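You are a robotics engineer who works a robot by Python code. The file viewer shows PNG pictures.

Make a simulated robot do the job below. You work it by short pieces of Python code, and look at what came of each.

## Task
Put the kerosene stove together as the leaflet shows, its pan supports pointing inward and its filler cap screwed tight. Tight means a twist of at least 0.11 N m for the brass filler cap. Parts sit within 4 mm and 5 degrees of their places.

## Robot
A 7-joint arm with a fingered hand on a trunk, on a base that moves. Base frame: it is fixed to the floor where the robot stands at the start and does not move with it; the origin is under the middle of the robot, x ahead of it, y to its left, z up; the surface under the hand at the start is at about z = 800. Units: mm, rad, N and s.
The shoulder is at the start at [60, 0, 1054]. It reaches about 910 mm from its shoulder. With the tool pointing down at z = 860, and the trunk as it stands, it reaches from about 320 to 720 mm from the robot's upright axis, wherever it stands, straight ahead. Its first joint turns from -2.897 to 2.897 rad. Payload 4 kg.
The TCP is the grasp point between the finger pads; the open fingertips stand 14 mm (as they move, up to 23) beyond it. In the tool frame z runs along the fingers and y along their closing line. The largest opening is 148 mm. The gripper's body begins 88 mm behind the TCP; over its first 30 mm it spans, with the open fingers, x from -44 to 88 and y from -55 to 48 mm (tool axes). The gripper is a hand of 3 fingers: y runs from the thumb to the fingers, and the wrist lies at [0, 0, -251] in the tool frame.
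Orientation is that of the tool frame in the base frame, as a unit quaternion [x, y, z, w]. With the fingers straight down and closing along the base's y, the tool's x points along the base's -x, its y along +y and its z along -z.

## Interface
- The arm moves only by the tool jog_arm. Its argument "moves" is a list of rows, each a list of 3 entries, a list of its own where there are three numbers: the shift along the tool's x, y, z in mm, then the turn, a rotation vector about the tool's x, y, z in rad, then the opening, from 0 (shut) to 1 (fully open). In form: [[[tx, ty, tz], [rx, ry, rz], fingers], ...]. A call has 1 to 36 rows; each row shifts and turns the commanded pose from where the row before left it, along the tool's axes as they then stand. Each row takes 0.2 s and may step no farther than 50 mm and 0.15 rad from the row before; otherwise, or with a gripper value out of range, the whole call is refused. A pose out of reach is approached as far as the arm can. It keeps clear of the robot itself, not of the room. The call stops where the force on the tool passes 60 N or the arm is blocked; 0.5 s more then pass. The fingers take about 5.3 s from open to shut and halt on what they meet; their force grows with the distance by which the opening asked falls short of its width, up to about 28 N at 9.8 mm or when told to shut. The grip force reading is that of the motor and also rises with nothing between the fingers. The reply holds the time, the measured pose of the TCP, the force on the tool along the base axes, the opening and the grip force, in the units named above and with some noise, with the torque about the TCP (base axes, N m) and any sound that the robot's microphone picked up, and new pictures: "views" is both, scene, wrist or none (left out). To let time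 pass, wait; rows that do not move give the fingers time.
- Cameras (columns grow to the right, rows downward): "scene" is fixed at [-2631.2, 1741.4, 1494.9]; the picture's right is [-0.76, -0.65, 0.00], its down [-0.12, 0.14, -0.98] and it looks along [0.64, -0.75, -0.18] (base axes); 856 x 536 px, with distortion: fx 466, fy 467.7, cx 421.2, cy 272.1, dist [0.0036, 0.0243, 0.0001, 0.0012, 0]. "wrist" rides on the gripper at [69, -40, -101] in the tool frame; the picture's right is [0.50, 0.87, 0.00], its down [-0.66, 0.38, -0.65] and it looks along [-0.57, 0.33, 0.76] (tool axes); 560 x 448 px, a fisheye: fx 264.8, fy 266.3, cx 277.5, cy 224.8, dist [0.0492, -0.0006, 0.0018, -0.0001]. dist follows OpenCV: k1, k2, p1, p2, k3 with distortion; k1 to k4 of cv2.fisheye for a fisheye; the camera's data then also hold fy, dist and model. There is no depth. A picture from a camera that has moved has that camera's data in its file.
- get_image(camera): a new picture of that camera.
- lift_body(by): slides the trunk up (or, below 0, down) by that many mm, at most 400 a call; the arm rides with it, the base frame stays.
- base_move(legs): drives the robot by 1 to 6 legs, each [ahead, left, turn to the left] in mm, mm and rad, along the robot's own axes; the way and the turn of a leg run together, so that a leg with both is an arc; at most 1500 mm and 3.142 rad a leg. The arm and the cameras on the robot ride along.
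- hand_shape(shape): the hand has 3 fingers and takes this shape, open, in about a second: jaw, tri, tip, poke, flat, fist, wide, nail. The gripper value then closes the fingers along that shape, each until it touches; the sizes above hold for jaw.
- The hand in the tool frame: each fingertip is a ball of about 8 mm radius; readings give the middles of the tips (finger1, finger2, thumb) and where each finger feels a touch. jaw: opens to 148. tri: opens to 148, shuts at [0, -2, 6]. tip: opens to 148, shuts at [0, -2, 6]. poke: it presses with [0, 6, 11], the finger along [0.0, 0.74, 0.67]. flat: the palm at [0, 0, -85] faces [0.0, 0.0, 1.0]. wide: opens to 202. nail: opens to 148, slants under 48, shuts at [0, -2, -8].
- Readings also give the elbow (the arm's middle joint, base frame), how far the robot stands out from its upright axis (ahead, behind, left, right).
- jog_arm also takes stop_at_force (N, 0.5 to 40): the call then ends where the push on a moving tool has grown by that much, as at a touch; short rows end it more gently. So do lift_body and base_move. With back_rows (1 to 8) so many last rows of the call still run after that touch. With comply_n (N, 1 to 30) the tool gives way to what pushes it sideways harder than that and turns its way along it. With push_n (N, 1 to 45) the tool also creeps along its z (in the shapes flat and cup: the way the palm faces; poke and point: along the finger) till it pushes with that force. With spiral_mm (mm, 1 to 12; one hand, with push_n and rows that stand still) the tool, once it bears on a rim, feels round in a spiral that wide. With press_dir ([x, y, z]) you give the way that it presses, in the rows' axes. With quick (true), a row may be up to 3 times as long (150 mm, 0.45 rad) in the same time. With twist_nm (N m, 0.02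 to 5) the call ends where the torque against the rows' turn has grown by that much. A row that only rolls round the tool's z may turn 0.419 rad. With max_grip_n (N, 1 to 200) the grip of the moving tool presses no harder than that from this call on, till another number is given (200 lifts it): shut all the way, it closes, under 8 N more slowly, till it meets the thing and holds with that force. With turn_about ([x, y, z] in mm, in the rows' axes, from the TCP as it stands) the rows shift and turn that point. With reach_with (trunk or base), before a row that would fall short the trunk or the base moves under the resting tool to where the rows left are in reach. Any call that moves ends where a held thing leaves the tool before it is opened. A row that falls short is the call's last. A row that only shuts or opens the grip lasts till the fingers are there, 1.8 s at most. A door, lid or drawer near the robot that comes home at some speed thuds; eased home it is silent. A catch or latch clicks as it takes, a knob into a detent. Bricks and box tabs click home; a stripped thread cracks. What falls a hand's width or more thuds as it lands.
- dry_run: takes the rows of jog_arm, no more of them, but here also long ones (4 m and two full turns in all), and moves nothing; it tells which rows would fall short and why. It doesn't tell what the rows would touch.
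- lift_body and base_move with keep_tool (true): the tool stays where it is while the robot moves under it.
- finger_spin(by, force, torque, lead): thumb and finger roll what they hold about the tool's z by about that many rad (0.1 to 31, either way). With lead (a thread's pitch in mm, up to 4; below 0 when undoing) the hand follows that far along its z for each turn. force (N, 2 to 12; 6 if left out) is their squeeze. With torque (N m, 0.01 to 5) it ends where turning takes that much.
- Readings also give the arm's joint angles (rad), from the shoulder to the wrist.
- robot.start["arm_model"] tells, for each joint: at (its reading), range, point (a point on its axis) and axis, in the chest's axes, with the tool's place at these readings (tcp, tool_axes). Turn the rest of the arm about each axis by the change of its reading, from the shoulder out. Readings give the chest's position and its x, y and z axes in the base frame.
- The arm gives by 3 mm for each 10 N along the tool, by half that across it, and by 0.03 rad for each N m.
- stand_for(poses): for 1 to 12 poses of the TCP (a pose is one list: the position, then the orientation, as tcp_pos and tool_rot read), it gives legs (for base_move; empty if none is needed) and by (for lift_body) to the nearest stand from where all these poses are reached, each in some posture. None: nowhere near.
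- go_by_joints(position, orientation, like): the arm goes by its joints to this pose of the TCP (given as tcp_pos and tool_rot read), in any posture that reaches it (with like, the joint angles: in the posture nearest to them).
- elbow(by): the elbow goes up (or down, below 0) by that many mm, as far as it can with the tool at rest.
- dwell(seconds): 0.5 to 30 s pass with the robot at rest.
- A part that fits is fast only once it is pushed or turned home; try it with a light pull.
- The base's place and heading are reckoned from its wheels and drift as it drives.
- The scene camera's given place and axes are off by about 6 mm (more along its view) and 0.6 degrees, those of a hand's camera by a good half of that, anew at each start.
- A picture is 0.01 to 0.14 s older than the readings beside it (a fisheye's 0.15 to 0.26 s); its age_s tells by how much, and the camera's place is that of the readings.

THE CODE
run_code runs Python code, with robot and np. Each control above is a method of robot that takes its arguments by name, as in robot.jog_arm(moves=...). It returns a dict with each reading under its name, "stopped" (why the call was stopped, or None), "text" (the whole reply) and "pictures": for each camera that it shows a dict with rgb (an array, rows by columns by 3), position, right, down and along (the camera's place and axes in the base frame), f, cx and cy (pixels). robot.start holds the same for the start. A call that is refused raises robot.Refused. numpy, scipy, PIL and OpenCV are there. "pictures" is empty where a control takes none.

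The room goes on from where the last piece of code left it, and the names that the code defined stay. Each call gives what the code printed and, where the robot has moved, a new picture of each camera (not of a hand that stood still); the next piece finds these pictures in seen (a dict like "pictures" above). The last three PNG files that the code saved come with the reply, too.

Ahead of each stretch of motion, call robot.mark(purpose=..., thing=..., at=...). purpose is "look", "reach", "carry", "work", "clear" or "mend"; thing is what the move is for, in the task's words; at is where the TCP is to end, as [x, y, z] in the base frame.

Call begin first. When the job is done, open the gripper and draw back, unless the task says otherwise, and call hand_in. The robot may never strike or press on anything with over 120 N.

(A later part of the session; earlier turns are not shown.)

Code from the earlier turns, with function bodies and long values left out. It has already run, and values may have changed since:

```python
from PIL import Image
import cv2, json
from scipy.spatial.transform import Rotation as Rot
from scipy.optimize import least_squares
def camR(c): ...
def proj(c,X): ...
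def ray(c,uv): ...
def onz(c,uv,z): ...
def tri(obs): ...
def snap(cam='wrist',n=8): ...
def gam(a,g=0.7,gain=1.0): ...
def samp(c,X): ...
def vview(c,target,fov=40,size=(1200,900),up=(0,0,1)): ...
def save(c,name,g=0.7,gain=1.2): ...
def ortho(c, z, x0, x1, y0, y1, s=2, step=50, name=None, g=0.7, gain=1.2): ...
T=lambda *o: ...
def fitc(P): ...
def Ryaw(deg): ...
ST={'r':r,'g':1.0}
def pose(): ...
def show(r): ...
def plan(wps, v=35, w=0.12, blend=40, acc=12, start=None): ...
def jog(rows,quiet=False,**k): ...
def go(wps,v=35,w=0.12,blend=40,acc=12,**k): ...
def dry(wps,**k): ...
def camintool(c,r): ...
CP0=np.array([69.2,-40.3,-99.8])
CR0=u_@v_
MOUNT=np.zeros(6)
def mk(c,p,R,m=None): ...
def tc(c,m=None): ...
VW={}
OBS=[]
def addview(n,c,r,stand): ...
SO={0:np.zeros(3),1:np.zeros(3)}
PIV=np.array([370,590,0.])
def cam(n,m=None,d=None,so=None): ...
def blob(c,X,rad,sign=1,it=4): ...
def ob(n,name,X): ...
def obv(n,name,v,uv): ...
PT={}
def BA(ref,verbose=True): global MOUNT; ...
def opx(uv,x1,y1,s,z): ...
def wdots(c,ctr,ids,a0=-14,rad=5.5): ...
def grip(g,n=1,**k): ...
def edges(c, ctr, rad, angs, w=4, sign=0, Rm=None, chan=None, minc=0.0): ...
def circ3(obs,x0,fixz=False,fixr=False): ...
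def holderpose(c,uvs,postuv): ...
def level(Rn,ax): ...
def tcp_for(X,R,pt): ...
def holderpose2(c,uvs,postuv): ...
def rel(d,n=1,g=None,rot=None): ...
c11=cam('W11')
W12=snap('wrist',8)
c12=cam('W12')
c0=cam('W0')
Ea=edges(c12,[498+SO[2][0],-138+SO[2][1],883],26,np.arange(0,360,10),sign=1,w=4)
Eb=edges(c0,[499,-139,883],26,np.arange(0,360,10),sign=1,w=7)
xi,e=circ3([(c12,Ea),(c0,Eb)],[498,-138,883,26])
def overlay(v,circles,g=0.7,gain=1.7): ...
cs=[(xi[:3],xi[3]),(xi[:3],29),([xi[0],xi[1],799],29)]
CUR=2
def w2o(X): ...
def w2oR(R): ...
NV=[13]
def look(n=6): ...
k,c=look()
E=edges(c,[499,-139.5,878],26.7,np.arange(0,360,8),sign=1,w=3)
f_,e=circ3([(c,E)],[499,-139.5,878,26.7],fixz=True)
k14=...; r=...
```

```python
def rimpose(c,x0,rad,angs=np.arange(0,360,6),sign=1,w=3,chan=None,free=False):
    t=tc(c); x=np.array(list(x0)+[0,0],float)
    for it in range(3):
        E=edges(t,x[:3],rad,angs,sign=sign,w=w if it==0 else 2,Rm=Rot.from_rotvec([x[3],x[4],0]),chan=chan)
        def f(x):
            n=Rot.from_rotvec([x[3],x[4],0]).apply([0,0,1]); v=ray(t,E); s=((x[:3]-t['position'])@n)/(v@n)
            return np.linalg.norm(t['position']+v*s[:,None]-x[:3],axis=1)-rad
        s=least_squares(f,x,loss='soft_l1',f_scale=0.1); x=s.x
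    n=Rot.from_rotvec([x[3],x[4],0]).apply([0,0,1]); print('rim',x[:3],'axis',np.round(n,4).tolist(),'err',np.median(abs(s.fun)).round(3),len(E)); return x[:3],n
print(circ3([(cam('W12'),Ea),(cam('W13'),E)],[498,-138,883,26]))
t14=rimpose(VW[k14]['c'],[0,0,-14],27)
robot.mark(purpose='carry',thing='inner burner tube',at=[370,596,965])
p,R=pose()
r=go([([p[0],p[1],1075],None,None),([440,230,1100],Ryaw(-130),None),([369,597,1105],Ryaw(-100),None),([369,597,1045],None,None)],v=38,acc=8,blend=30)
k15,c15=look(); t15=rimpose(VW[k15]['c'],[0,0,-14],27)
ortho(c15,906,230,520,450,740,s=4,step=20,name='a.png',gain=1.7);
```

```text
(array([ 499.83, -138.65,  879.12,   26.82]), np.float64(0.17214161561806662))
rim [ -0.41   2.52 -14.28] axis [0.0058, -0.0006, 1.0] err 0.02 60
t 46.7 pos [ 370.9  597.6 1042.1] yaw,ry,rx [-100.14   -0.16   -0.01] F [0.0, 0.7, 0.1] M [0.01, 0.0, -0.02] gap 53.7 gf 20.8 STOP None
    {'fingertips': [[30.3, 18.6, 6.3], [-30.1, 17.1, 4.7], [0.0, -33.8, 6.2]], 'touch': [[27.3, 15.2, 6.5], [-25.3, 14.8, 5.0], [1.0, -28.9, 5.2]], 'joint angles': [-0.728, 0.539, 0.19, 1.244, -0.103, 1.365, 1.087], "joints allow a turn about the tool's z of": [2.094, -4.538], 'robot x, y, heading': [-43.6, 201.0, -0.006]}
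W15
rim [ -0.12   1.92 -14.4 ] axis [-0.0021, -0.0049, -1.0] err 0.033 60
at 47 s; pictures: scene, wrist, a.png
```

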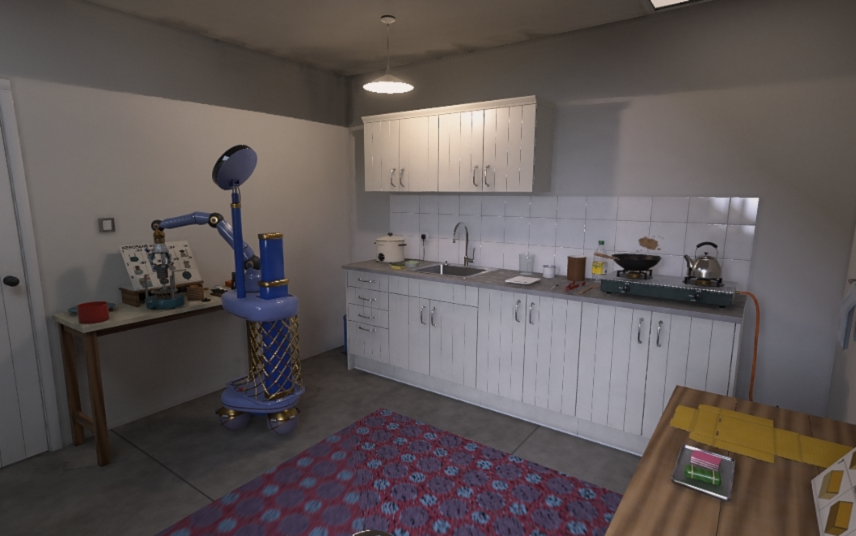

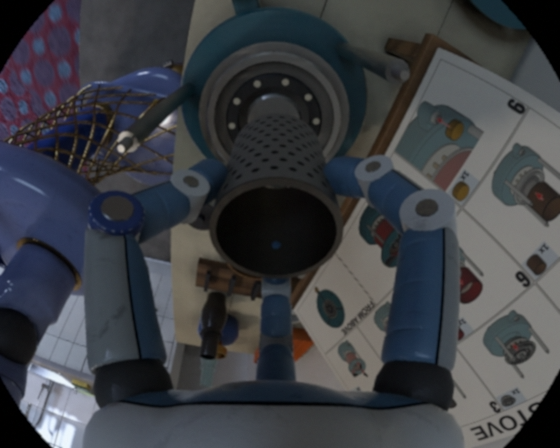

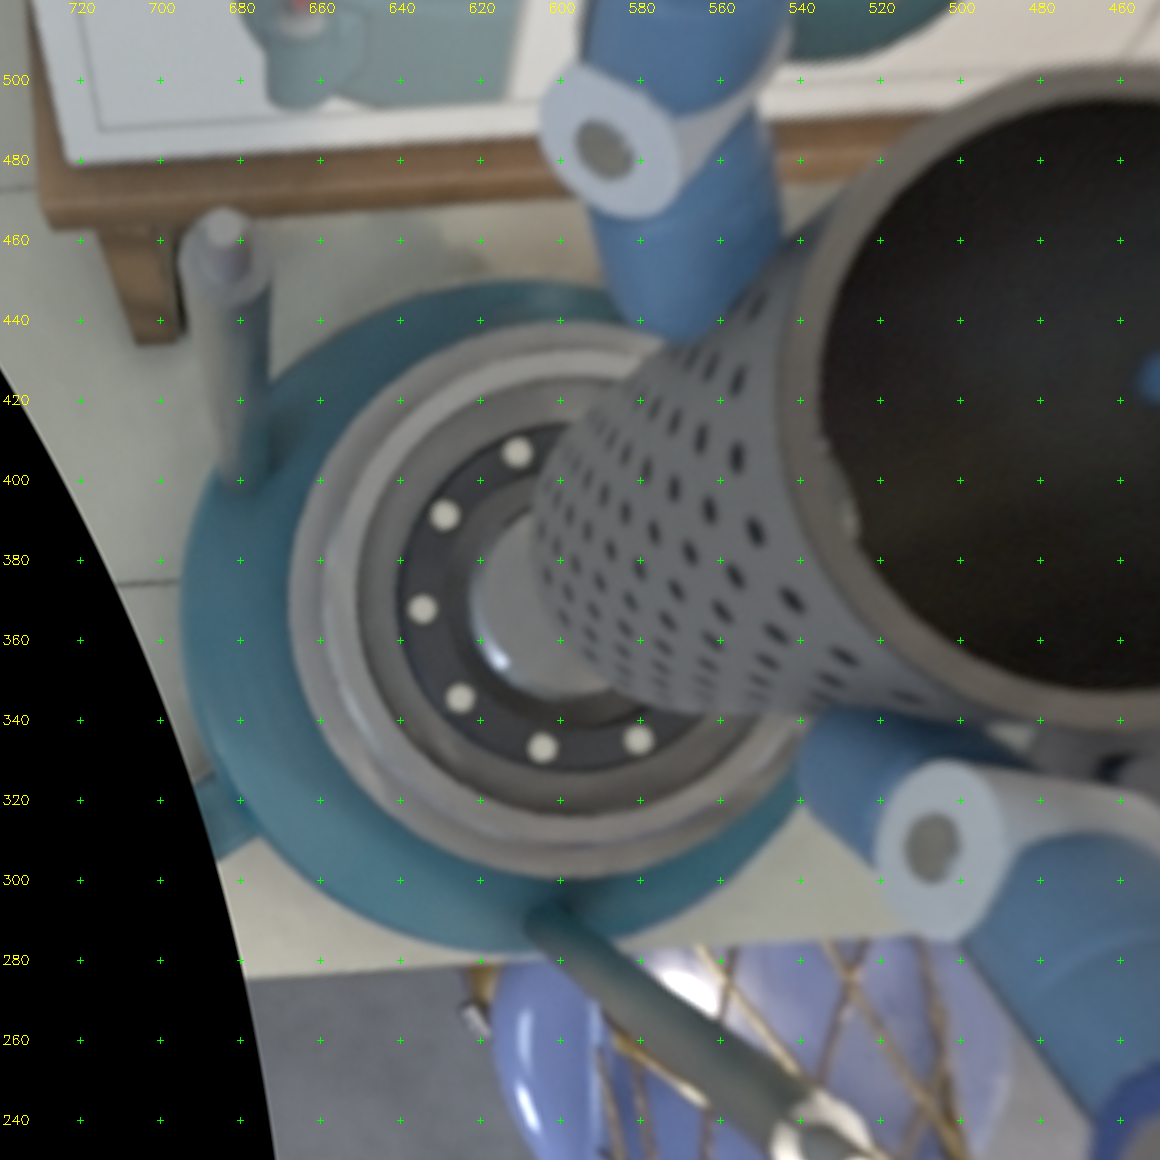

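```python
import inspect
MP=np.array([2.3,0.6,0,0,0,0]); SM=np.array([.6,.6,2,.005,.005,.005])
def BA(ref=1,verbose=True):
    global MOUNT
    cnt={}
    for n,k,uv in OBS: cnt.setdefault(k,[]).append((n,uv))
    names=[k for k in cnt if len(cnt[k])>1]; vs=[n for n in VW if any(o[0]==n and o[1] in names for o in OBS)]; ss=sorted({VW[n]['s'] for n in vs}-{ref}); SO[ref]=np.zeros(3)
    X0=np.array([tri([(cam(n),uv) for n,uv in cnt[k]])[0] for k in names])
    O={n:([names.index(k) for m,k,uv in OBS if m==n and k in names],np.array([uv for m,k,uv in OBS if m==n and k in names])) for n in vs}
    sd=np.array([.4,.4,.4,.001,.001,.001]);s_=np.array([8,8,.015])
    def un(x):
        m=MP+x[:6]*SM;d=x[6:6+6*len(vs)].reshape(-1,6)*sd;k=6+6*len(vs);so=dict(zip(ss,x[k:k+3*len(ss)].reshape(-1,3)*s_));so[ref]=np.zeros(3);k+=3*len(ss)
        return m,d,so,X0+x[k:].reshape(-1,3),k
    def f(x):
        m,d,so,X,k=un(x);e=[x[:k]]
        for i,n in enumerate(vs): e.append(((proj(cam(n,m,d[i],so[VW[n]['s']]),X[O[n][0]])-O[n][1])/0.25).ravel())
        return np.concatenate(e)
    s=least_squares(f,np.zeros(6+6*len(vs)+3*len(ss)+3*len(names)),loss='soft_l1',f_scale=2.5,max_nfev=40)
    m,d,so,X,k=un(s.x);MOUNT=m;SO.update(so)
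    for i,n in enumerate(vs): VW[n]['d']=d[i]
    PT.update(dict(zip(names,X)))
    print('mount',m[:3],np.degrees(m[3:]),'stands',{k:(np.round(v[:2],1).tolist(),float(round(np.degrees(v[2]),2))) for k,v in so.items()},'max d',np.abs(d[:,:3]).max().round(2))
    for n,kk,uv in OBS:
        if kk in names:
            e=proj(cam(n),PT[kk])-uv
            if np.linalg.norm(e)>0.7: print('  res',n,kk,e)
for i,X in zip(range(1,7),wdots(c15,[371,595.4,906],range(1,7))): ob(k15,'s%d'%i,X)
ob(k15,'shL',opx((225,263),520,740,4,906)); ob(k15,'tipL',opx((223,226),520,740,4,906))
BA(); print({k:PT[k] for k in('shN','shL','tipN','neck')},fitc([PT[k] for k in PT if k[0]=='s' and k[1].isdigit()]),PT['s3'])
def stovectr(c,ids,z=None,guess=(371,595)):
    z=np.mean([PT[k][2] for k in PT if k[0]=='s' and k[1].isdigit()]) if z is None else z
    X=np.array(wdots(c,[*guess,z],ids)); a=np.radians(-14+36*np.array(ids))
    s=least_squares(lambda x:(X[:,:2]-x[:2]-39.25*np.c_[np.cos(a+x[2]),np.sin(a+x[2])]).ravel(),[*guess,0],loss='soft_l1',f_scale=.2); print('stove',s.x[:2],z,np.abs(s.fun).max()); return s.x[:2]
c15=cam(k15); sc=stovectr(c15,range(1,7)); t15=rimpose(VW[k15]['c'],[0,0,-14],26.9); ax=t15[1]*np.sign(t15[1][2])
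bot=c15['p']+c15['R'].apply(t15[0]+80*ax); print('bottom',bot)
Image.fromarray(overlay(vview(tc(VW[k15]['c']),[0,0,40],fov=45,size=(900,900)),[(t15[0],26.9),(t15[0],30),(t15[0]+80*ax,30)])).save('a.png')
```

```text
mount [ 2.26  0.9  -0.31] [-0.27 -0.25  0.25] stands {0: ([-1.7, -1.7], -0.24), 2: ([0.1, -0.6], -0.02), 1: ([0.0, 0.0], 0.0)} max d 0.96
{'shN': array([275.28, 589.77, 997.79]), 'shL': array([410.86, 679.3 , 998.53]), 'tipN': array([ 275.5 ,  589.58, 1007.9 ]), 'neck': array([294.26, 709.11, 867.77])} [369.8  594.89  38.98   0.03] [366.72 633.75 906.45]
stove [369.9  594.75] 906.5226535686556 0.4024339994995145
rim [  0.05   0.67 -14.77] axis [0.001, 0.0051, 1.0] err 0.029 60
bottom [372.2  596.87 977.  ]
at 47 s; pictures: a.png
```

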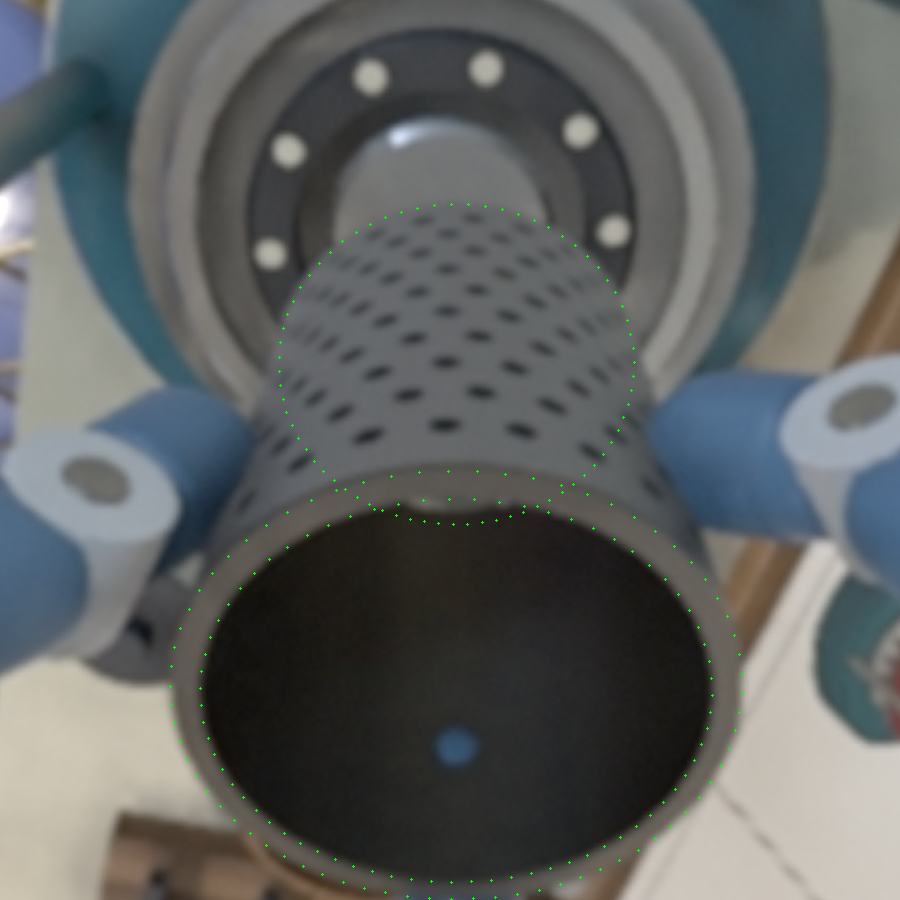

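```python
p,R=pose()
r=go([(p+np.r_[sc-bot[:2],918-bot[2]],None,None)],v=20,acc=8)
k,c=look(); sc=stovectr(c,range(2,6)); t=rimpose(VW[k]['c'],[0,0,-14],26.9); ax=t[1]*np.sign(t[1][2])
bot=c['p']+c['R'].apply(t[0]+80*ax); print('bottom',bot,sc-bot[:2])
if np.linalg.norm(sc-bot[:2])<3:
    r=jog(rel(np.r_[sc-bot[:2],-4],1)+rel([0,0,-24],8),stop_at_force=5)
    k,c=look(); t=rimpose(VW[k]['c'],[0,0,-14],26.9); ax=t[1]*np.sign(t[1][2]); print('bottom',c['p']+c['R'].apply(t[0]+80*ax)); stovectr(c,range(2,6))
save(vview(c,[370,595,900],fov=50,size=(1100,900)),'a.png',gain=1.7)
```

```text
t 48.2 pos [368.6 593.7 983.5] yaw,ry,rx [-100.14   -0.16   -0.01] F [-0.6, -0.2, -0.6] M [0.01, 0.02, 0.01] gap 53.7 gf 19.5 STOP None
    {'fingertips': [[30.3, 18.6, 6.3], [-30.1, 17.1, 4.7], [0.0, -33.8, 6.2]], 'touch': [[26.9, 14.7, 6.7], [-25.2, 15.5, 5.3], [0.5, -28.9, 6.6]], 'joint angles': [-0.723, 0.564, 0.183, 1.389, -0.108, 1.196, 1.094], "joints allow a turn about the tool's z of": [2.094, -4.538], 'robot x, y, heading': [-43.6, 201.0, -0.006]}
W16
stove [369.91 593.47] 906.5226535686556 0.28874469397088376
rim [  0.03   0.68 -14.73] axis [0.0004, 0.0054, 1.0] err 0.026 60
bottom [369.96 592.97 918.23] [-0.04  0.5 ]
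t 50.5 pos [368.9 595.1 963. ] yaw,ry,rx [-100.14   -0.25    0.06] F [-0.2, 0.1, 0.8] M [-0.03, 0.04, 0.02] gap 53.7 gf 20.0 STOP stopped in row 9: the force on the tool changed by as much as was asked; the commanded pose now lies on the row's line, as far along as the tool got
    {'fingertips': [[30.3, 18.6, 6.3], [-30.1, 17.1, 4.7], [0.0, -33.8, 6.2]], 'touch': [[26.8, 15.0, 6.2], [-25.0, 14.3, 5.2], [0.5, -29.1, 6.3]], 'joint angles': [-0.726, 0.585, 0.18, 1.422, -0.112, 1.141, 1.098], "joints allow a turn about the tool's z of": [2.618, -4.712], 'robot x, y, heading': [-43.6, 201.0, -0.006], 'stopped in row 9': "the force on the tool changed by as much as was asked; the commanded pose now lies on the row's line, as far along as the tool got"}
W17
rim [  0.18   0.66 -14.84] axis [-0.0028, 0.0052, 1.0] err 0.041 60
bottom [370.3  594.29 897.84]
stove [369.37 594.  ] 906.5226535686556 0.03361900461352185
at 51 s; pictures: scene, wrist, a.png
```

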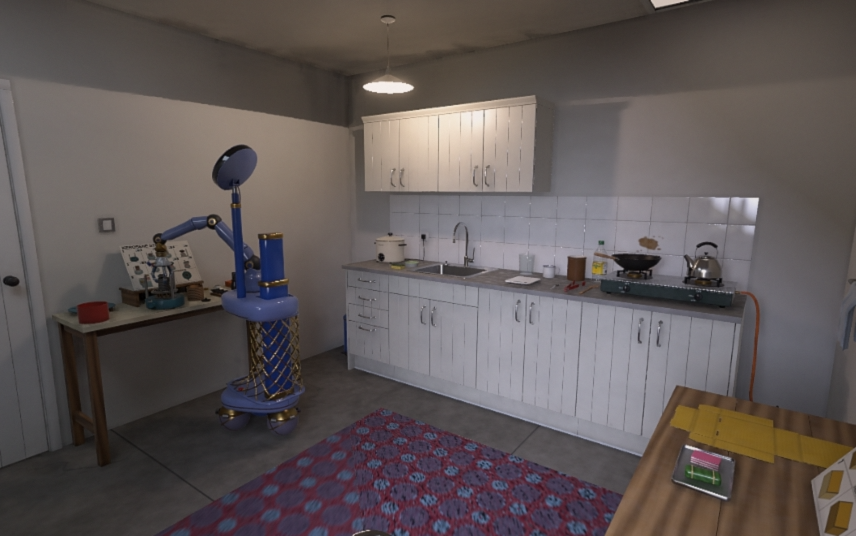

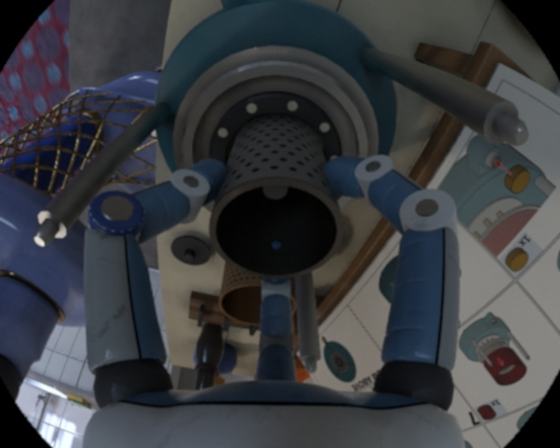

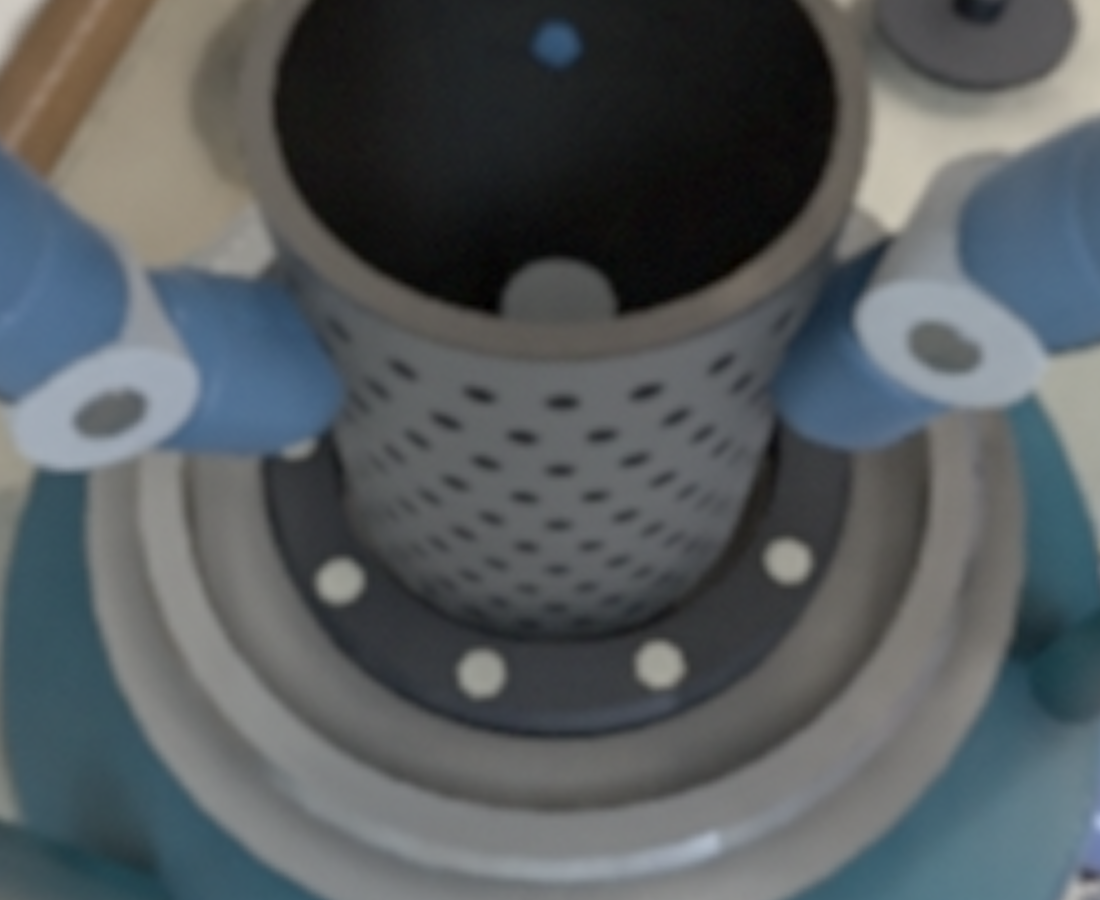

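```python
robot.mark(purpose='clear',thing='inner burner tube',at=[369,595,1040])
r=grip(0.5,quiet=True)
p,R=pose()
r=go([([p[0],p[1],1045],None,None)],v=35,acc=14,quiet=True)
k18,c18=look()
robot.mark(purpose='reach',thing='flame spreader',at=[318,370,828])
r=go([([325,410,1045],Ryaw(-85),0.38),([318,370,990],Ryaw(-81),0.33),([318,370,900],Ryaw(-81),0.28)],v=35,acc=12,blend=35)
k19,c19=look()
tl=[gam(vview(cam(n),[318,370,812],fov=2*np.degrees(np.arctan(45/np.linalg.norm(cam(n)['position']-[318,370,812]))),size=(600,600))['rgb'],0.6,2) for n in('W11','W17',k19)]
Image.fromarray(np.hstack(tl)).save('a.png')
ortho(c18,978,290,450,515,675,s=6,step=20,name='b.png',gain=1.7);
```

```text
W18
t 55.9 pos [317.8 370.3 901.7] yaw,ry,rx [-81.08  -0.1   -0.24] F [-0.1, 0.1, -0.3] M [-0.01, -0.01, 0.02] gap 40.1 gf 0.0 STOP None
    {'fingertips': [[24.8, 14.0, 6.4], [-24.0, 14.6, 6.2], [-0.5, -28.0, 5.8]], 'joint angles': [-0.408, 0.211, 0.117, 2.232, -0.042, 0.702, 0.394], "joints allow a turn about the tool's z of": [2.793, -4.363], 'robot x, y, heading': [-43.6, 201.0, -0.006]}
W19
at 56 s; pictures: scene, wrist, a.png, b.png
```

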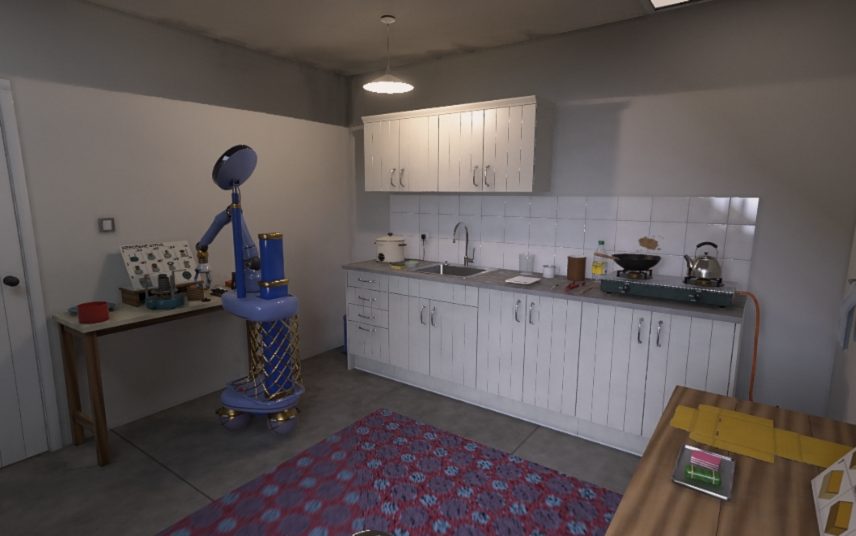

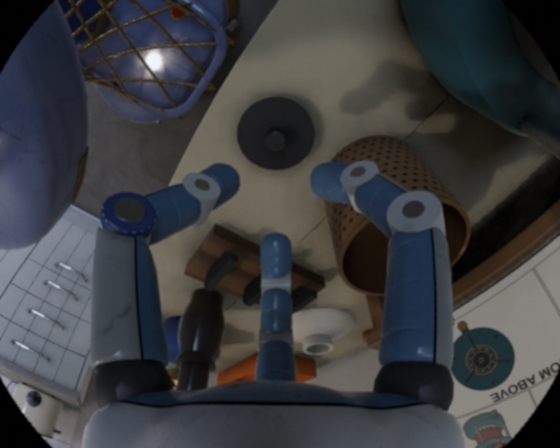

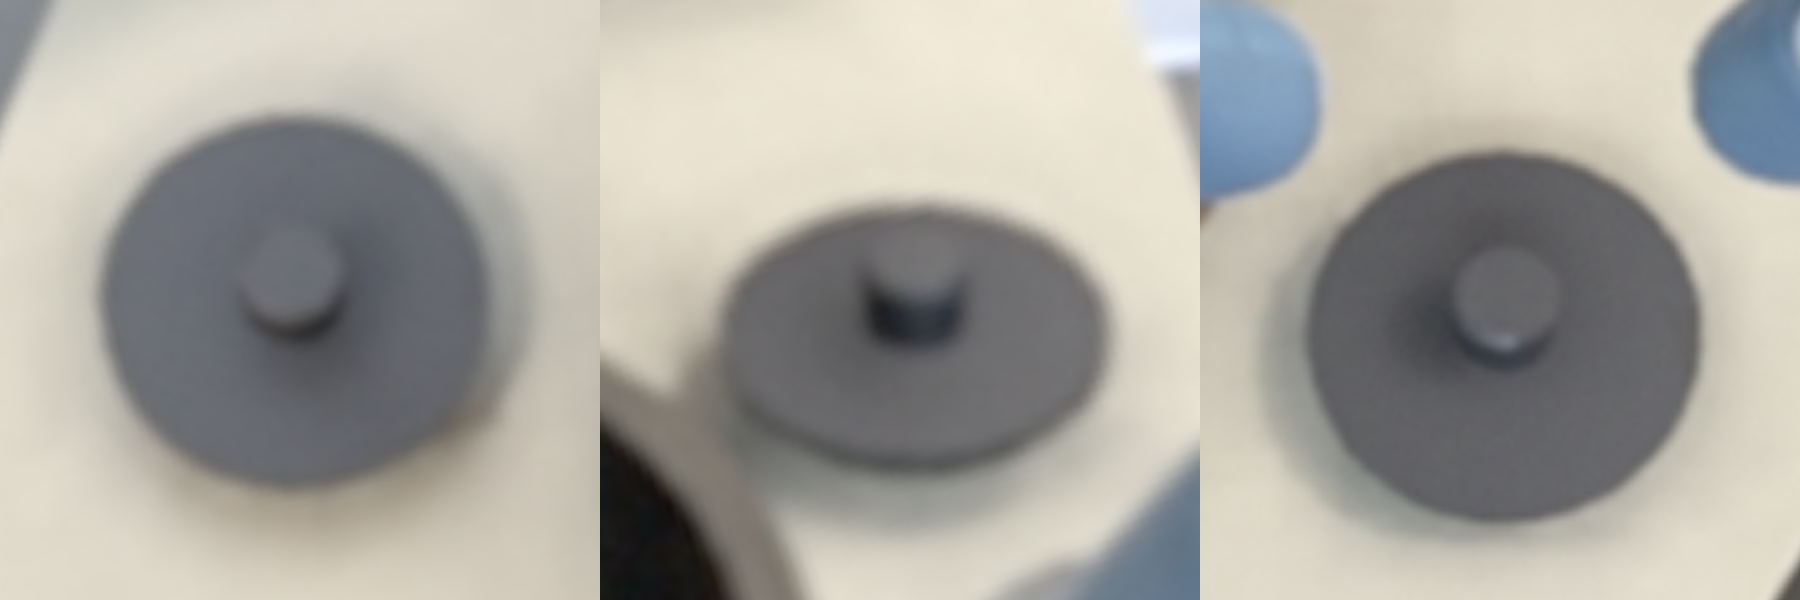

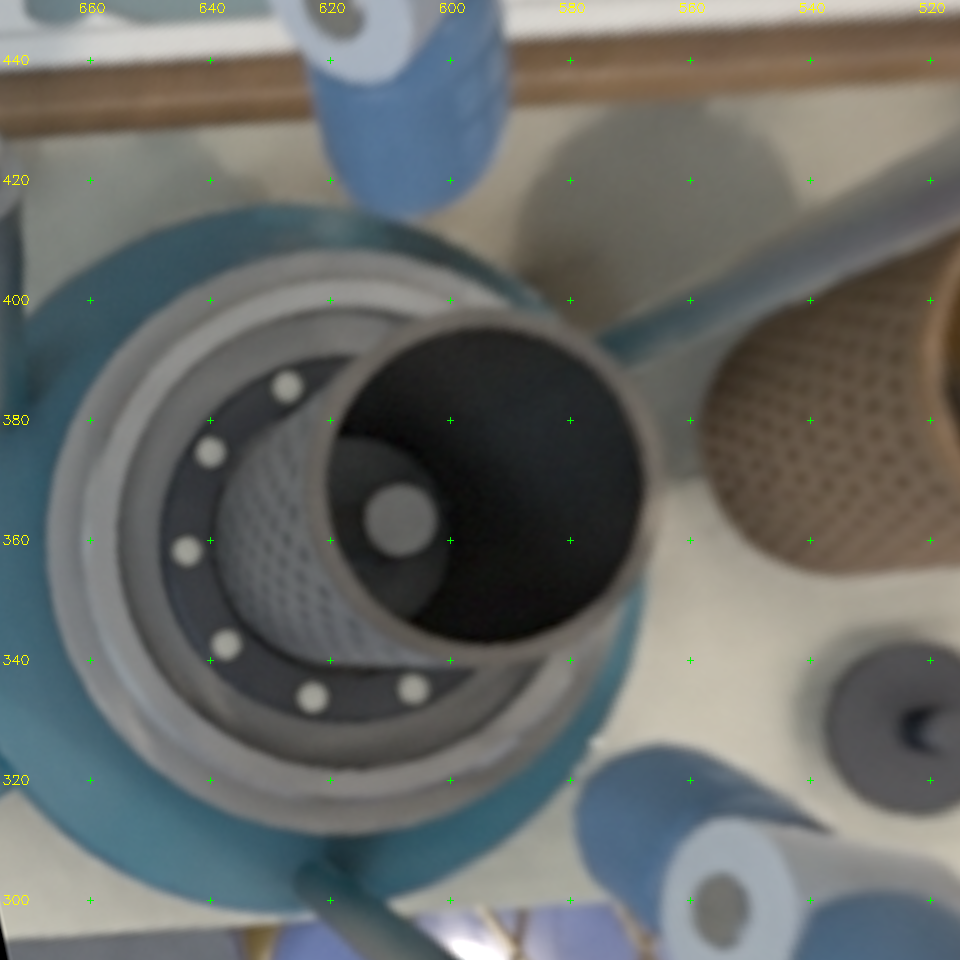

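```python
def zoom(c,X,half=45,size=600,up=(0,0,1)): return vview(c,X,fov=2*np.degrees(np.arctan(half/np.linalg.norm(c['position']-np.array(X)))),size=(size,size),up=up)
vs=[zoom(cam(n),[318,370,812]) for n in('W11','W17',k19)]
for n,v,a,b in zip(('W11','W17',k19),vs,((293,278),(314,262),(306,297)),((295,302),(314,331),(304,333))):
    obv(n,'spk',v,a)
for i,X in zip(range(1,7),wdots(c18,[370,594.5,906.5],range(1,7))): ob(k18,'s%d'%i,X)
for i,X in zip(range(2,6),wdots(cam('W17'),[370,594,906.5],range(2,6))): ob('W17','s%d'%i,X)
BA(); print(PT['spk'])
o=[(cam(n),edges(cam(n),[318,370,806],29.5,np.arange(0,360,8),sign=1,w=5)) for n in('W11','W17',k19,'W1','W0')]
print(circ3(o,[318,370,806,29.5])); print(circ3(o[2:3],[318,370,806,29.5],fixz=True))
c18=cam(k18); print('tube top',circ3([(c18,edges(c18,[369.5,594,978],26.8,np.arange(0,360,8),sign=1))],[369.5,594,978,26.8],fixz=True))
S=snap('scene',16); save(vview(S,[330,400,830],fov=5,size=(1000,700)),'a.png',gain=1.6)
```

```text
mount [ 1.87  1.39 -0.18] [-0.27 -0.25  0.29] stands {0: ([-2.1, -1.5], -0.24), 2: ([0.3, 0.3], -0.05), 1: ([0.0, 0.0], 0.0)} max d 2.3
  res W11 spk [-0.15  2.17]
  res W17 spk [-6.47 -0.6 ]
[317.51 374.98 829.8 ]
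(array([316.48, 372.39, 806.04,  30.38]), np.float64(0.8307130974126444))
(array([317.29, 369.18, 806.  ,  30.67]), np.float64(0.1403472720815735))
tube top (array([370.29, 595.53, 978.  ,  26.58]), np.float64(0.040925802439868875))
at 56 s; pictures: a.png
```

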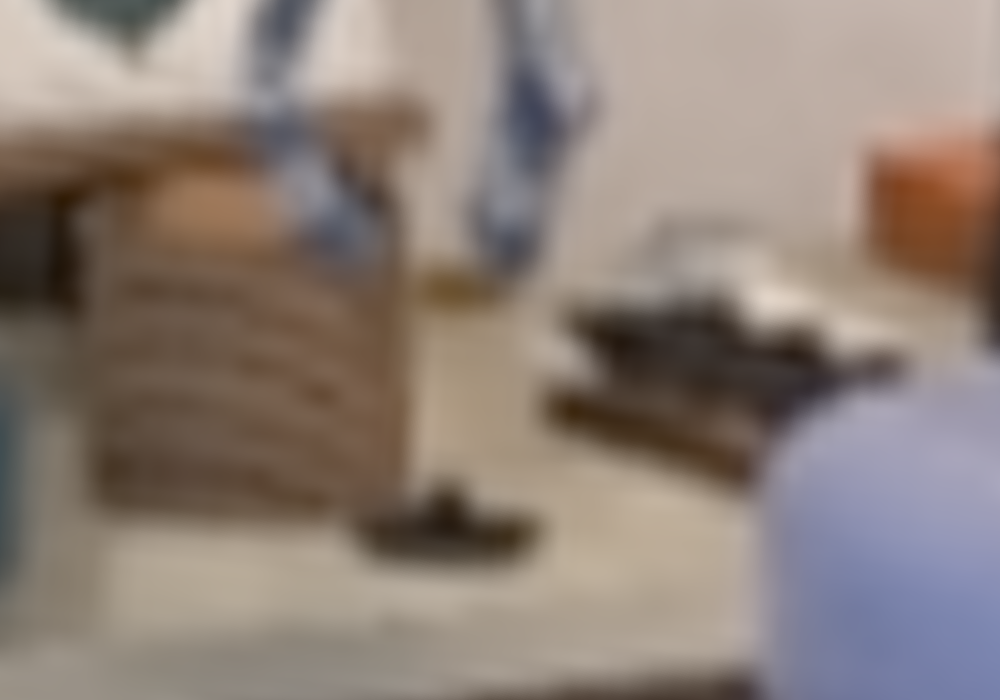

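```python
OBS[:]=[o for o in OBS if o[1]!='spk']; BA()
_vv=vview
def vview(c,*a,**k):
    v=_vv(c,*a,**k); v['src']=c; return v
def rawuv(v,uv): return proj(v['src'],v['position']+100*ray(v,np.array(uv,float)))
def obv(n,name,v,uv): OBS.append((n,name,rawuv(v,uv)))
vs=[zoom(cam(n),[318,370,812]) for n in('W11','W17',k19)]
o=[(cam(n),edges(cam(n),[318,370,806],29.5,np.arange(0,360,8),sign=1,w=5)) for n in('W11','W17',k19,'W1','W0')]
xs,e=circ3(o,[318,370,806,29.5]); print(xs,e); print(circ3(o[2:3],xs,fixz=True))
Image.fromarray(np.hstack([overlay(v,[(xs[:3]+[0,0,1],30),(xs[:3]+[0,0,1],7.5),(xs[:3]+[0,0,14],7.5)],0.6,2) for v in vs])).save('a.png')
```

```text
mount [ 2.37  1.   -0.24] [-0.29 -0.24  0.22] stands {0: ([-1.4, -1.9], -0.24), 2: ([0.2, -0.2], -0.01), 1: ([0.0, 0.0], 0.0)} max d 0.86
[316.51 371.65 806.27  30.43] 0.7892987241038689
(array([316.96, 369.26, 806.27,  30.64]), np.float64(0.14472348993579587))
at 56 s; pictures: a.png
```

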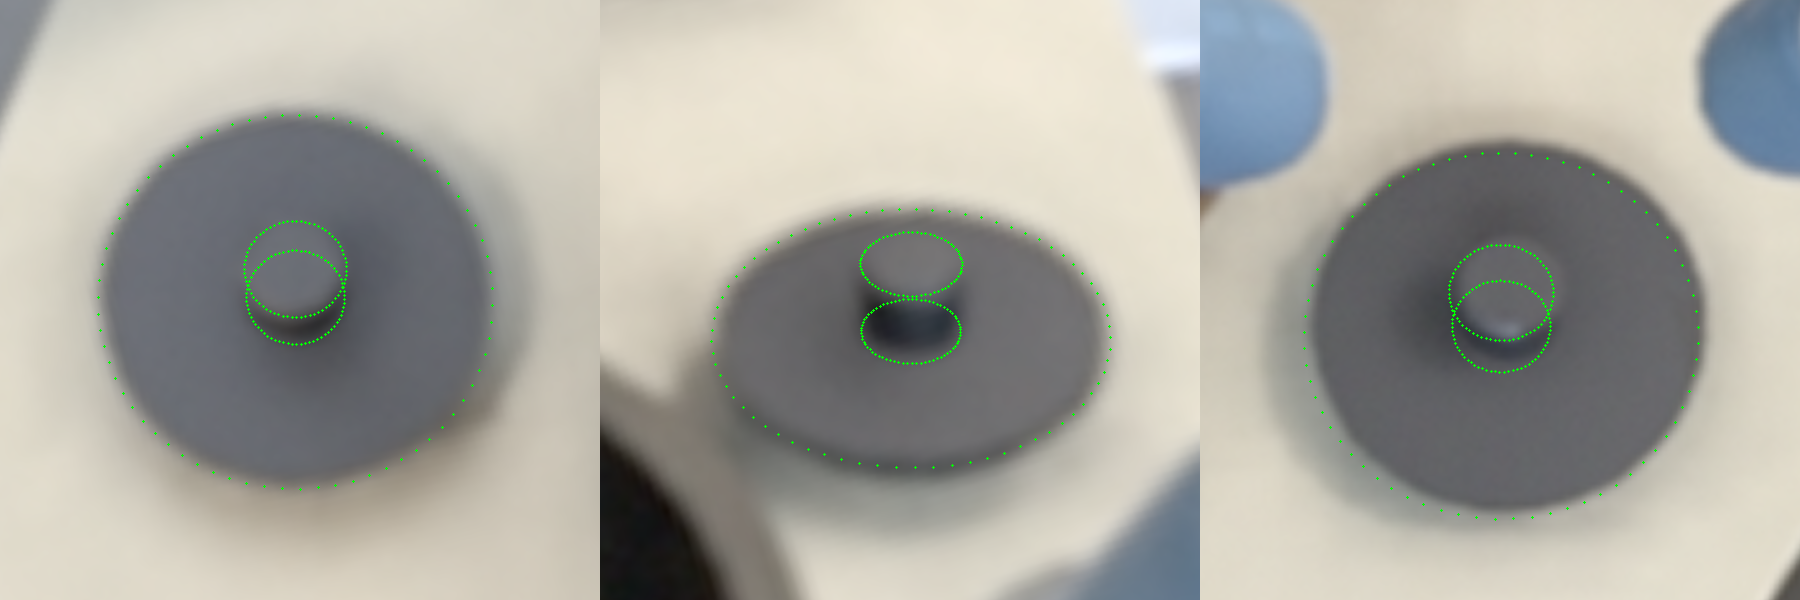

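```python
r=go([(w2o([316.9,369.9,836]),Ryaw(-81),0.18)],v=22,acc=9)
k,c=look(4); f_,e=circ3([(c,edges(c,[317,370,808],30,np.arange(80,180,5),sign=1,w=5))],[317,370,807.5,30.2],fixz=True,fixr=True); print(f_,e)
save(zoom(c,[317,370,812],60,900),'a.png',0.6,2)
if np.hypot(f_[0]-317,f_[1]-370)<3 and e<0.4:
    d=f_[:2]-c['p'][:2]; print(d)
    r=jog(rel([0,0,-5],1)+rel([0,0,-12],6),stop_at_force=2)
    k,c=look(4); save(zoom(c,[317,370,812],60,900),'b.png',0.6,2)
```

```text
t 57.3 pos [318.  372.4 834.5] yaw,ry,rx [-81.08   0.5    0.12] F [-0.2, -0.4, -0.6] M [0.01, -0.03, -0.03] gap 26.3 gf 0.1 STOP None
    {'fingertips': [[12.6, 8.1, 3.6], [-14.1, 7.8, 5.0], [-0.2, -16.1, 4.1]], 'joint angles': [-0.419, 0.375, 0.105, 2.276, -0.068, 0.499, 0.417], "joints allow a turn about the tool's z of": [3.665, -4.363], 'robot x, y, heading': [-43.6, 201.0, -0.006]}
W20
[316.86 375.62 807.5   30.2 ] 0.024818655020146352
at 57 s; pictures: scene, wrist, a.png
```

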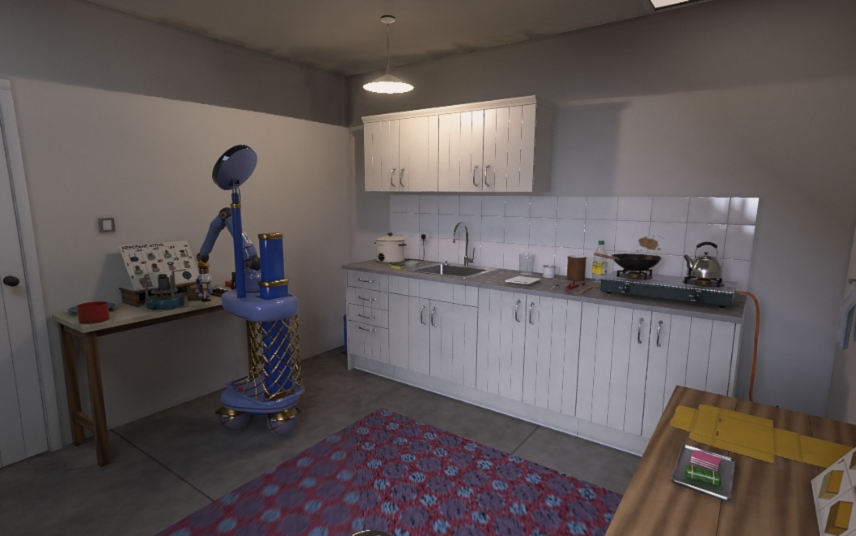

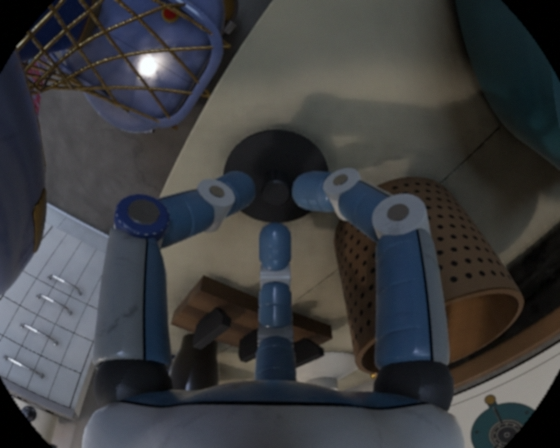

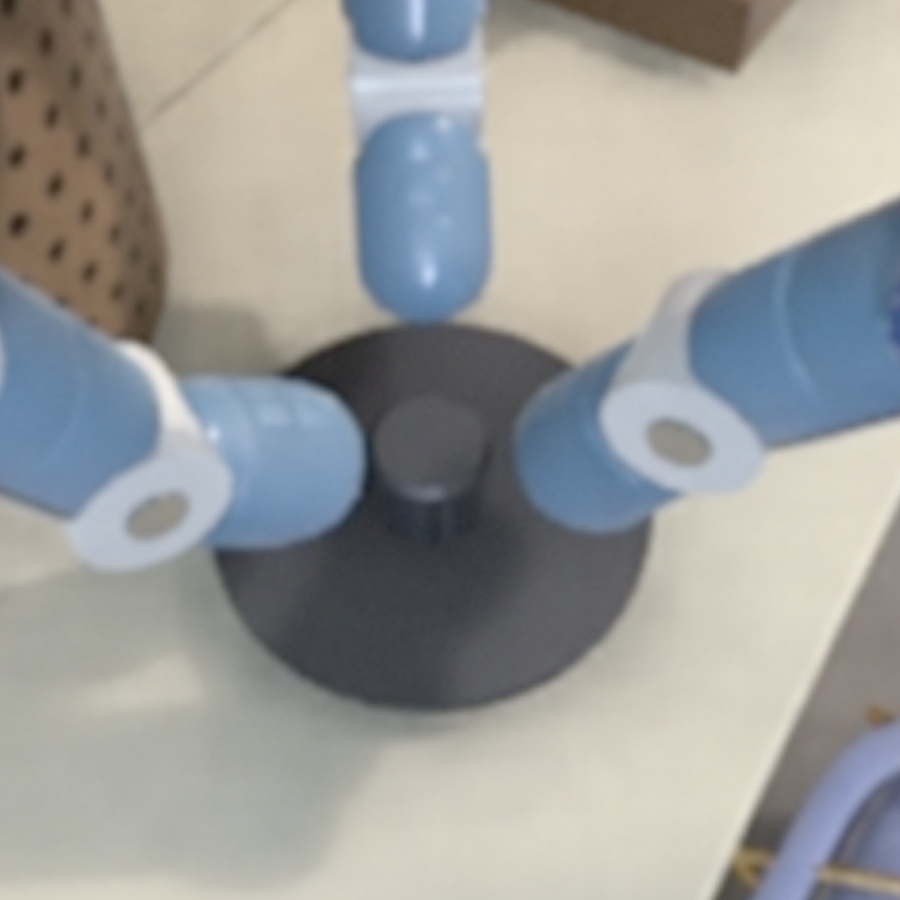

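```python
k,c=look(4)
for n,v in VW.items():
    Rc=Rot.from_matrix(camR(v['c']).T@CR0); d=v['c']['position']-Rc.apply(CP0)-v['p']
    print(n,v['p'],'d base',d,'tool',Rc.inv().apply(d),'drot',np.degrees((Rc*v['R'].inv()).as_rotvec())*2)
print(circ3([(c,edges(c,[317,375,808],30,np.r_[70:190:5,-80:-20:5],sign=1,w=4))],[317,370,807.5,30.2],fixr=True))
Image.fromarray(np.hstack([ortho(cam(n),799,250,480,230,520,s=3,step=20,gain=1.7) for n in('W19',k)])).save('a.png')
```

```text
W21
W0 [ 401.7  184.6 1140.6] d base [ 1.2  -0.88  0.07] tool [-1.2  -0.88 -0.06] drot [-0.03  0.01 -0.02]
W1 [ 299.7  645.  1140.9] d base [-0.56 -0.48 -1.68] tool [ 0.55 -0.48  1.68] drot [ 0.15  0.09 -0.05]
W2 [322.4 821.7 975.6] d base [-0.86  0.19 -1.31] tool [0.75 0.47 1.31] drot [ 0.08 -0.    0.09]
W3 [324.9 823.6 885. ] d base [-3.17  1.63 -0.75] tool [2.42 2.6  0.77] drot [ 0.22  0.2  -0.03]
W4 [393.9 792.1 935.2] d base [-1.18 -0.85 -1.24] tool [ 1.4  -0.4   1.24] drot [-0.05  0.13  0.14]
W5 [393.4 791.  885. ] d base [-0.3   0.09 -1.52] tool [0.25 0.19 1.52] drot [-0.07  0.05 -0.08]
W6 [393.2 790.7 885.1] d base [-0.87  1.22 -1.25] tool [0.38 1.45 1.25] drot [-0.14  0.11 -0.03]
W7 [ 388.3  745.4 1114.9] d base [-1.18  1.03 -0.26] tool [0.74 1.38 0.27] drot [-0.    0.18  0.06]
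W8 [372.3 597.1 953.5] d base [-0.04 -0.31  1.08] tool [ 0.17 -0.23 -1.09] drot [-0.06  0.08  0.05]
W10 [ 371.4  559.7 1060.2] d base [-1.66  0.31 -1.44] tool [1.65 0.32 1.45] drot [-0.04  0.1  -0.02]
W11 [ 434.4  301.2 1060.3] d base [-0.86 -0.34 -0.6 ] tool [ 0.86 -0.33  0.6 ] drot [-0.09  0.03 -0.1 ]
W12 [ 503.9 -138.3  991.2] d base [ 0.02 -0.02 -0.67] tool [0.01 0.03 0.67] drot [0.12 0.05 0.01]
W13 [ 497.1 -139.4  865.4] d base [-1.21 -0.52 -2.44] tool [-1.32  0.01  2.44] drot [ 0.08 -0.05  0.06]
W14 [ 497.1 -139.5  865.4] d base [-1.33 -0.47 -2.5 ] tool [-1.41 -0.08  2.5 ] drot [ 0.06 -0.03 -0.04]
W15 [ 370.9  597.6 1042.1] d base [-0.58 -0.93 -0.55] tool [-1.02 -0.4   0.55] drot [ 0.02  0.04 -0.06]
W16 [368.6 593.7 983.5] d base [ 0.36  0.94 -1.12] tool [0.98 0.18 1.12] drot [ 0.07  0.05 -0.09]
W17 [368.9 595.1 963. ] d base [-1.56  0.51 -1.42] tool [ 0.22 -1.63  1.41] drot [-0.05  0.05 -0.  ]
W18 [ 367.9  594.1 1044.2] d base [ 0.01  1.06 -0.54] tool [ 1.04 -0.18  0.55] drot [ 0.11  0.09 -0.04]
W19 [317.8 370.3 901.7] d base [-0.38 -0.43 -2.02] tool [-0.36 -0.43  2.03] drot [0.1  0.19 0.03]
W20 [318.  372.4 834.5] d base [-2.6  -1.9   0.36] tool [-1.48 -2.87 -0.34] drot [ 0.   -0.03 -0.12]
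W21 [318.  372.4 834.5] d base [-2.6  -1.9   0.36] tool [-1.48 -2.87 -0.34] drot [ 0.   -0.03 -0.12]
(array([316.5 , 375.16, 807.97,  30.2 ]), np.float64(0.11803074000231817))
at 57 s; pictures: a.png
```

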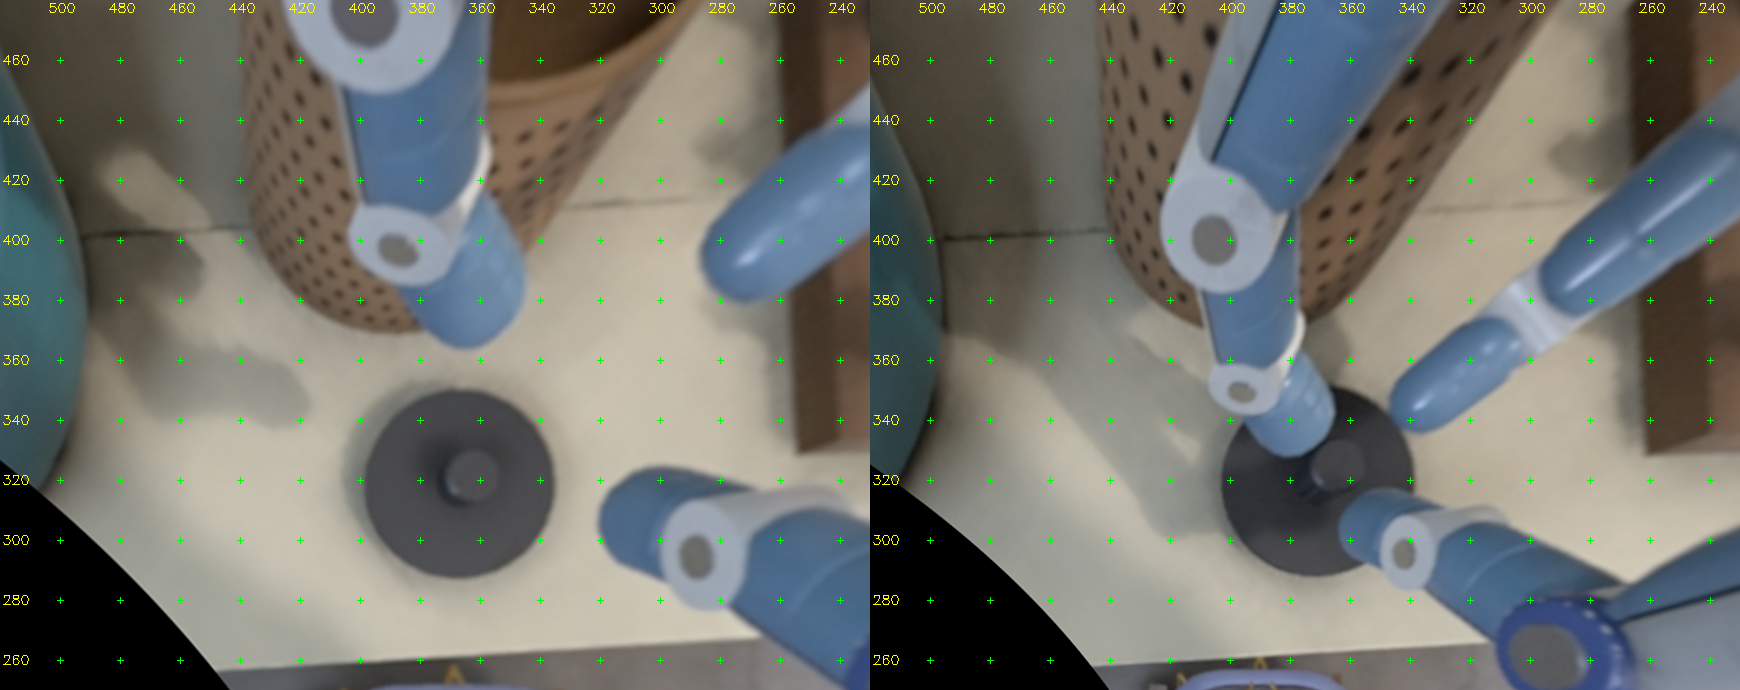

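```python
def blend(n):
    v=VW[n]; Rc=Rot.from_matrix(camR(v['c']).T@CR0)
    if 'p0' not in v: v['p0']=v['p'].copy()
    v['p']=0.5*(v['p0']+v['c']['position']-Rc.apply(CP0)+[0.7,0,1.0])
for n in VW: blend(n)
def look(n=6):
    k='W%d'%NV[0]; NV[0]+=1; addview(k,snap('wrist',n),ST['r'],CUR); blend(k); print(k); return k,cam(k)
SD=np.array([.8,.8,.8,.001,.001,.001])
def BA(ref=1,verbose=True):
    global MOUNT
    cnt={}
    for n,k,uv in OBS: cnt.setdefault(k,[]).append((n,uv))
    names=[k for k in cnt if len(cnt[k])>1]; vs=[n for n in VW if any(o[0]==n and o[1] in names for o in OBS)]; ss=sorted({VW[n]['s'] for n in vs}-{ref}); SO[ref]=np.zeros(3)
    X0=np.array([tri([(cam(n),uv) for n,uv in cnt[k]])[0] for k in names])
    O={n:([names.index(k) for m,k,uv in OBS if m==n and k in names],np.array([uv for m,k,uv in OBS if m==n and k in names])) for n in vs}
    sd=SD;s_=np.array([8,8,.015])
    def un(x):
        m=MP+x[:6]*SM;d=x[6:6+6*len(vs)].reshape(-1,6)*sd;k=6+6*len(vs);so=dict(zip(ss,x[k:k+3*len(ss)].reshape(-1,3)*s_));so[ref]=np.zeros(3);k+=3*len(ss)
        return m,d,so,X0+x[k:].reshape(-1,3),k
    cache={}
    def f(x):
        m,d,so,X,k=un(x);e=[x[:k]]
        for i,n in enumerate(vs):
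            key=(n,m.tobytes(),d[i].tobytes(),so[VW[n]['s']].tobytes(),X[O[n][0]].tobytes())
            if key not in cache: cache[key]=((proj(cam(n,m,d[i],so[VW[n]['s']]),X[O[n][0]])-O[n][1])/0.25).ravel()
            e.append(cache[key])
        return np.concatenate(e)
    s=least_squares(f,np.zeros(6+6*len(vs)+3*len(ss)+3*len(names)),loss='soft_l1',f_scale=2.5,max_nfev=40)
    m,d,so,X,k=un(s.x);MOUNT=m;SO.update(so)
    for i,n in enumerate(vs): VW[n]['d']=d[i]
    PT.update(dict(zip(names,X)))
    print('mount',m[:3],np.degrees(m[3:]),'stands',{k:(np.round(v[:2],1).tolist(),float(round(np.degrees(v[2]),2))) for k,v in so.items()},'max d',np.abs(d[:,:3]).max().round(2))
    for n,kk,uv in OBS:
        if kk in names:
            e=proj(cam(n),PT[kk])-uv
            if np.linalg.norm(e)>0.7: print('  res',n,kk,e)
BA()
r=jog(rel([-1.4,2.7,-5],1)+rel([0,0,-12],6),stop_at_force=2)
k,c=look(4); save(zoom(c,[317,372,812],60,900),'a.png',0.6,2)
print(circ3([(c,edges(c,[316,374,808],30,np.r_[80:180:5],sign=1,w=5))],[317,370,807.5,30.2],fixr=True,fixz=True),c['p'])
```

```text
mount [ 2.19  0.85 -0.04] [-0.22 -0.18  0.17] stands {0: ([-1.8, -1.5], -0.21), 2: ([0.5, -0.4], -0.02), 1: ([0.0, 0.0], 0.0)} max d 1.32
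t 58.8 pos [315.7 373.2 825.2] yaw,ry,rx [-81.24   0.41   0.05] F [-0.1, -1.2, 1.7] M [0.05, -0.04, -0.01] gap 26.9 gf 0.0 STOP stopped in row 5: the force on the tool changed by as much as was asked; the commanded pose now lies on the row's line, as far along as the tool got
    {'fingertips': [[18.0, 10.4, 5.9], [-18.3, 10.1, 5.8], [-0.1, -21.6, 5.9]], 'touch': [[16.0, 13.2, 15.0], None, None], 'joint angles': [-0.429, 0.405, 0.099, 2.278, -0.075, 0.468, 0.429], "joints allow a turn about the tool's z of": [3.665, -4.363], 'robot x, y, heading': [-43.6, 201.0, -0.006], 'stopped in row 5': "the force on the tool changed by as much as was asked; the commanded pose now lies on the row's line, as far along as the tool got"}
W22
(array([315.86, 373.08, 807.5 ,  30.2 ]), np.float64(0.03994069297996994)) [316.33 372.84 824.96]
at 59 s; pictures: scene, wrist, a.png
```

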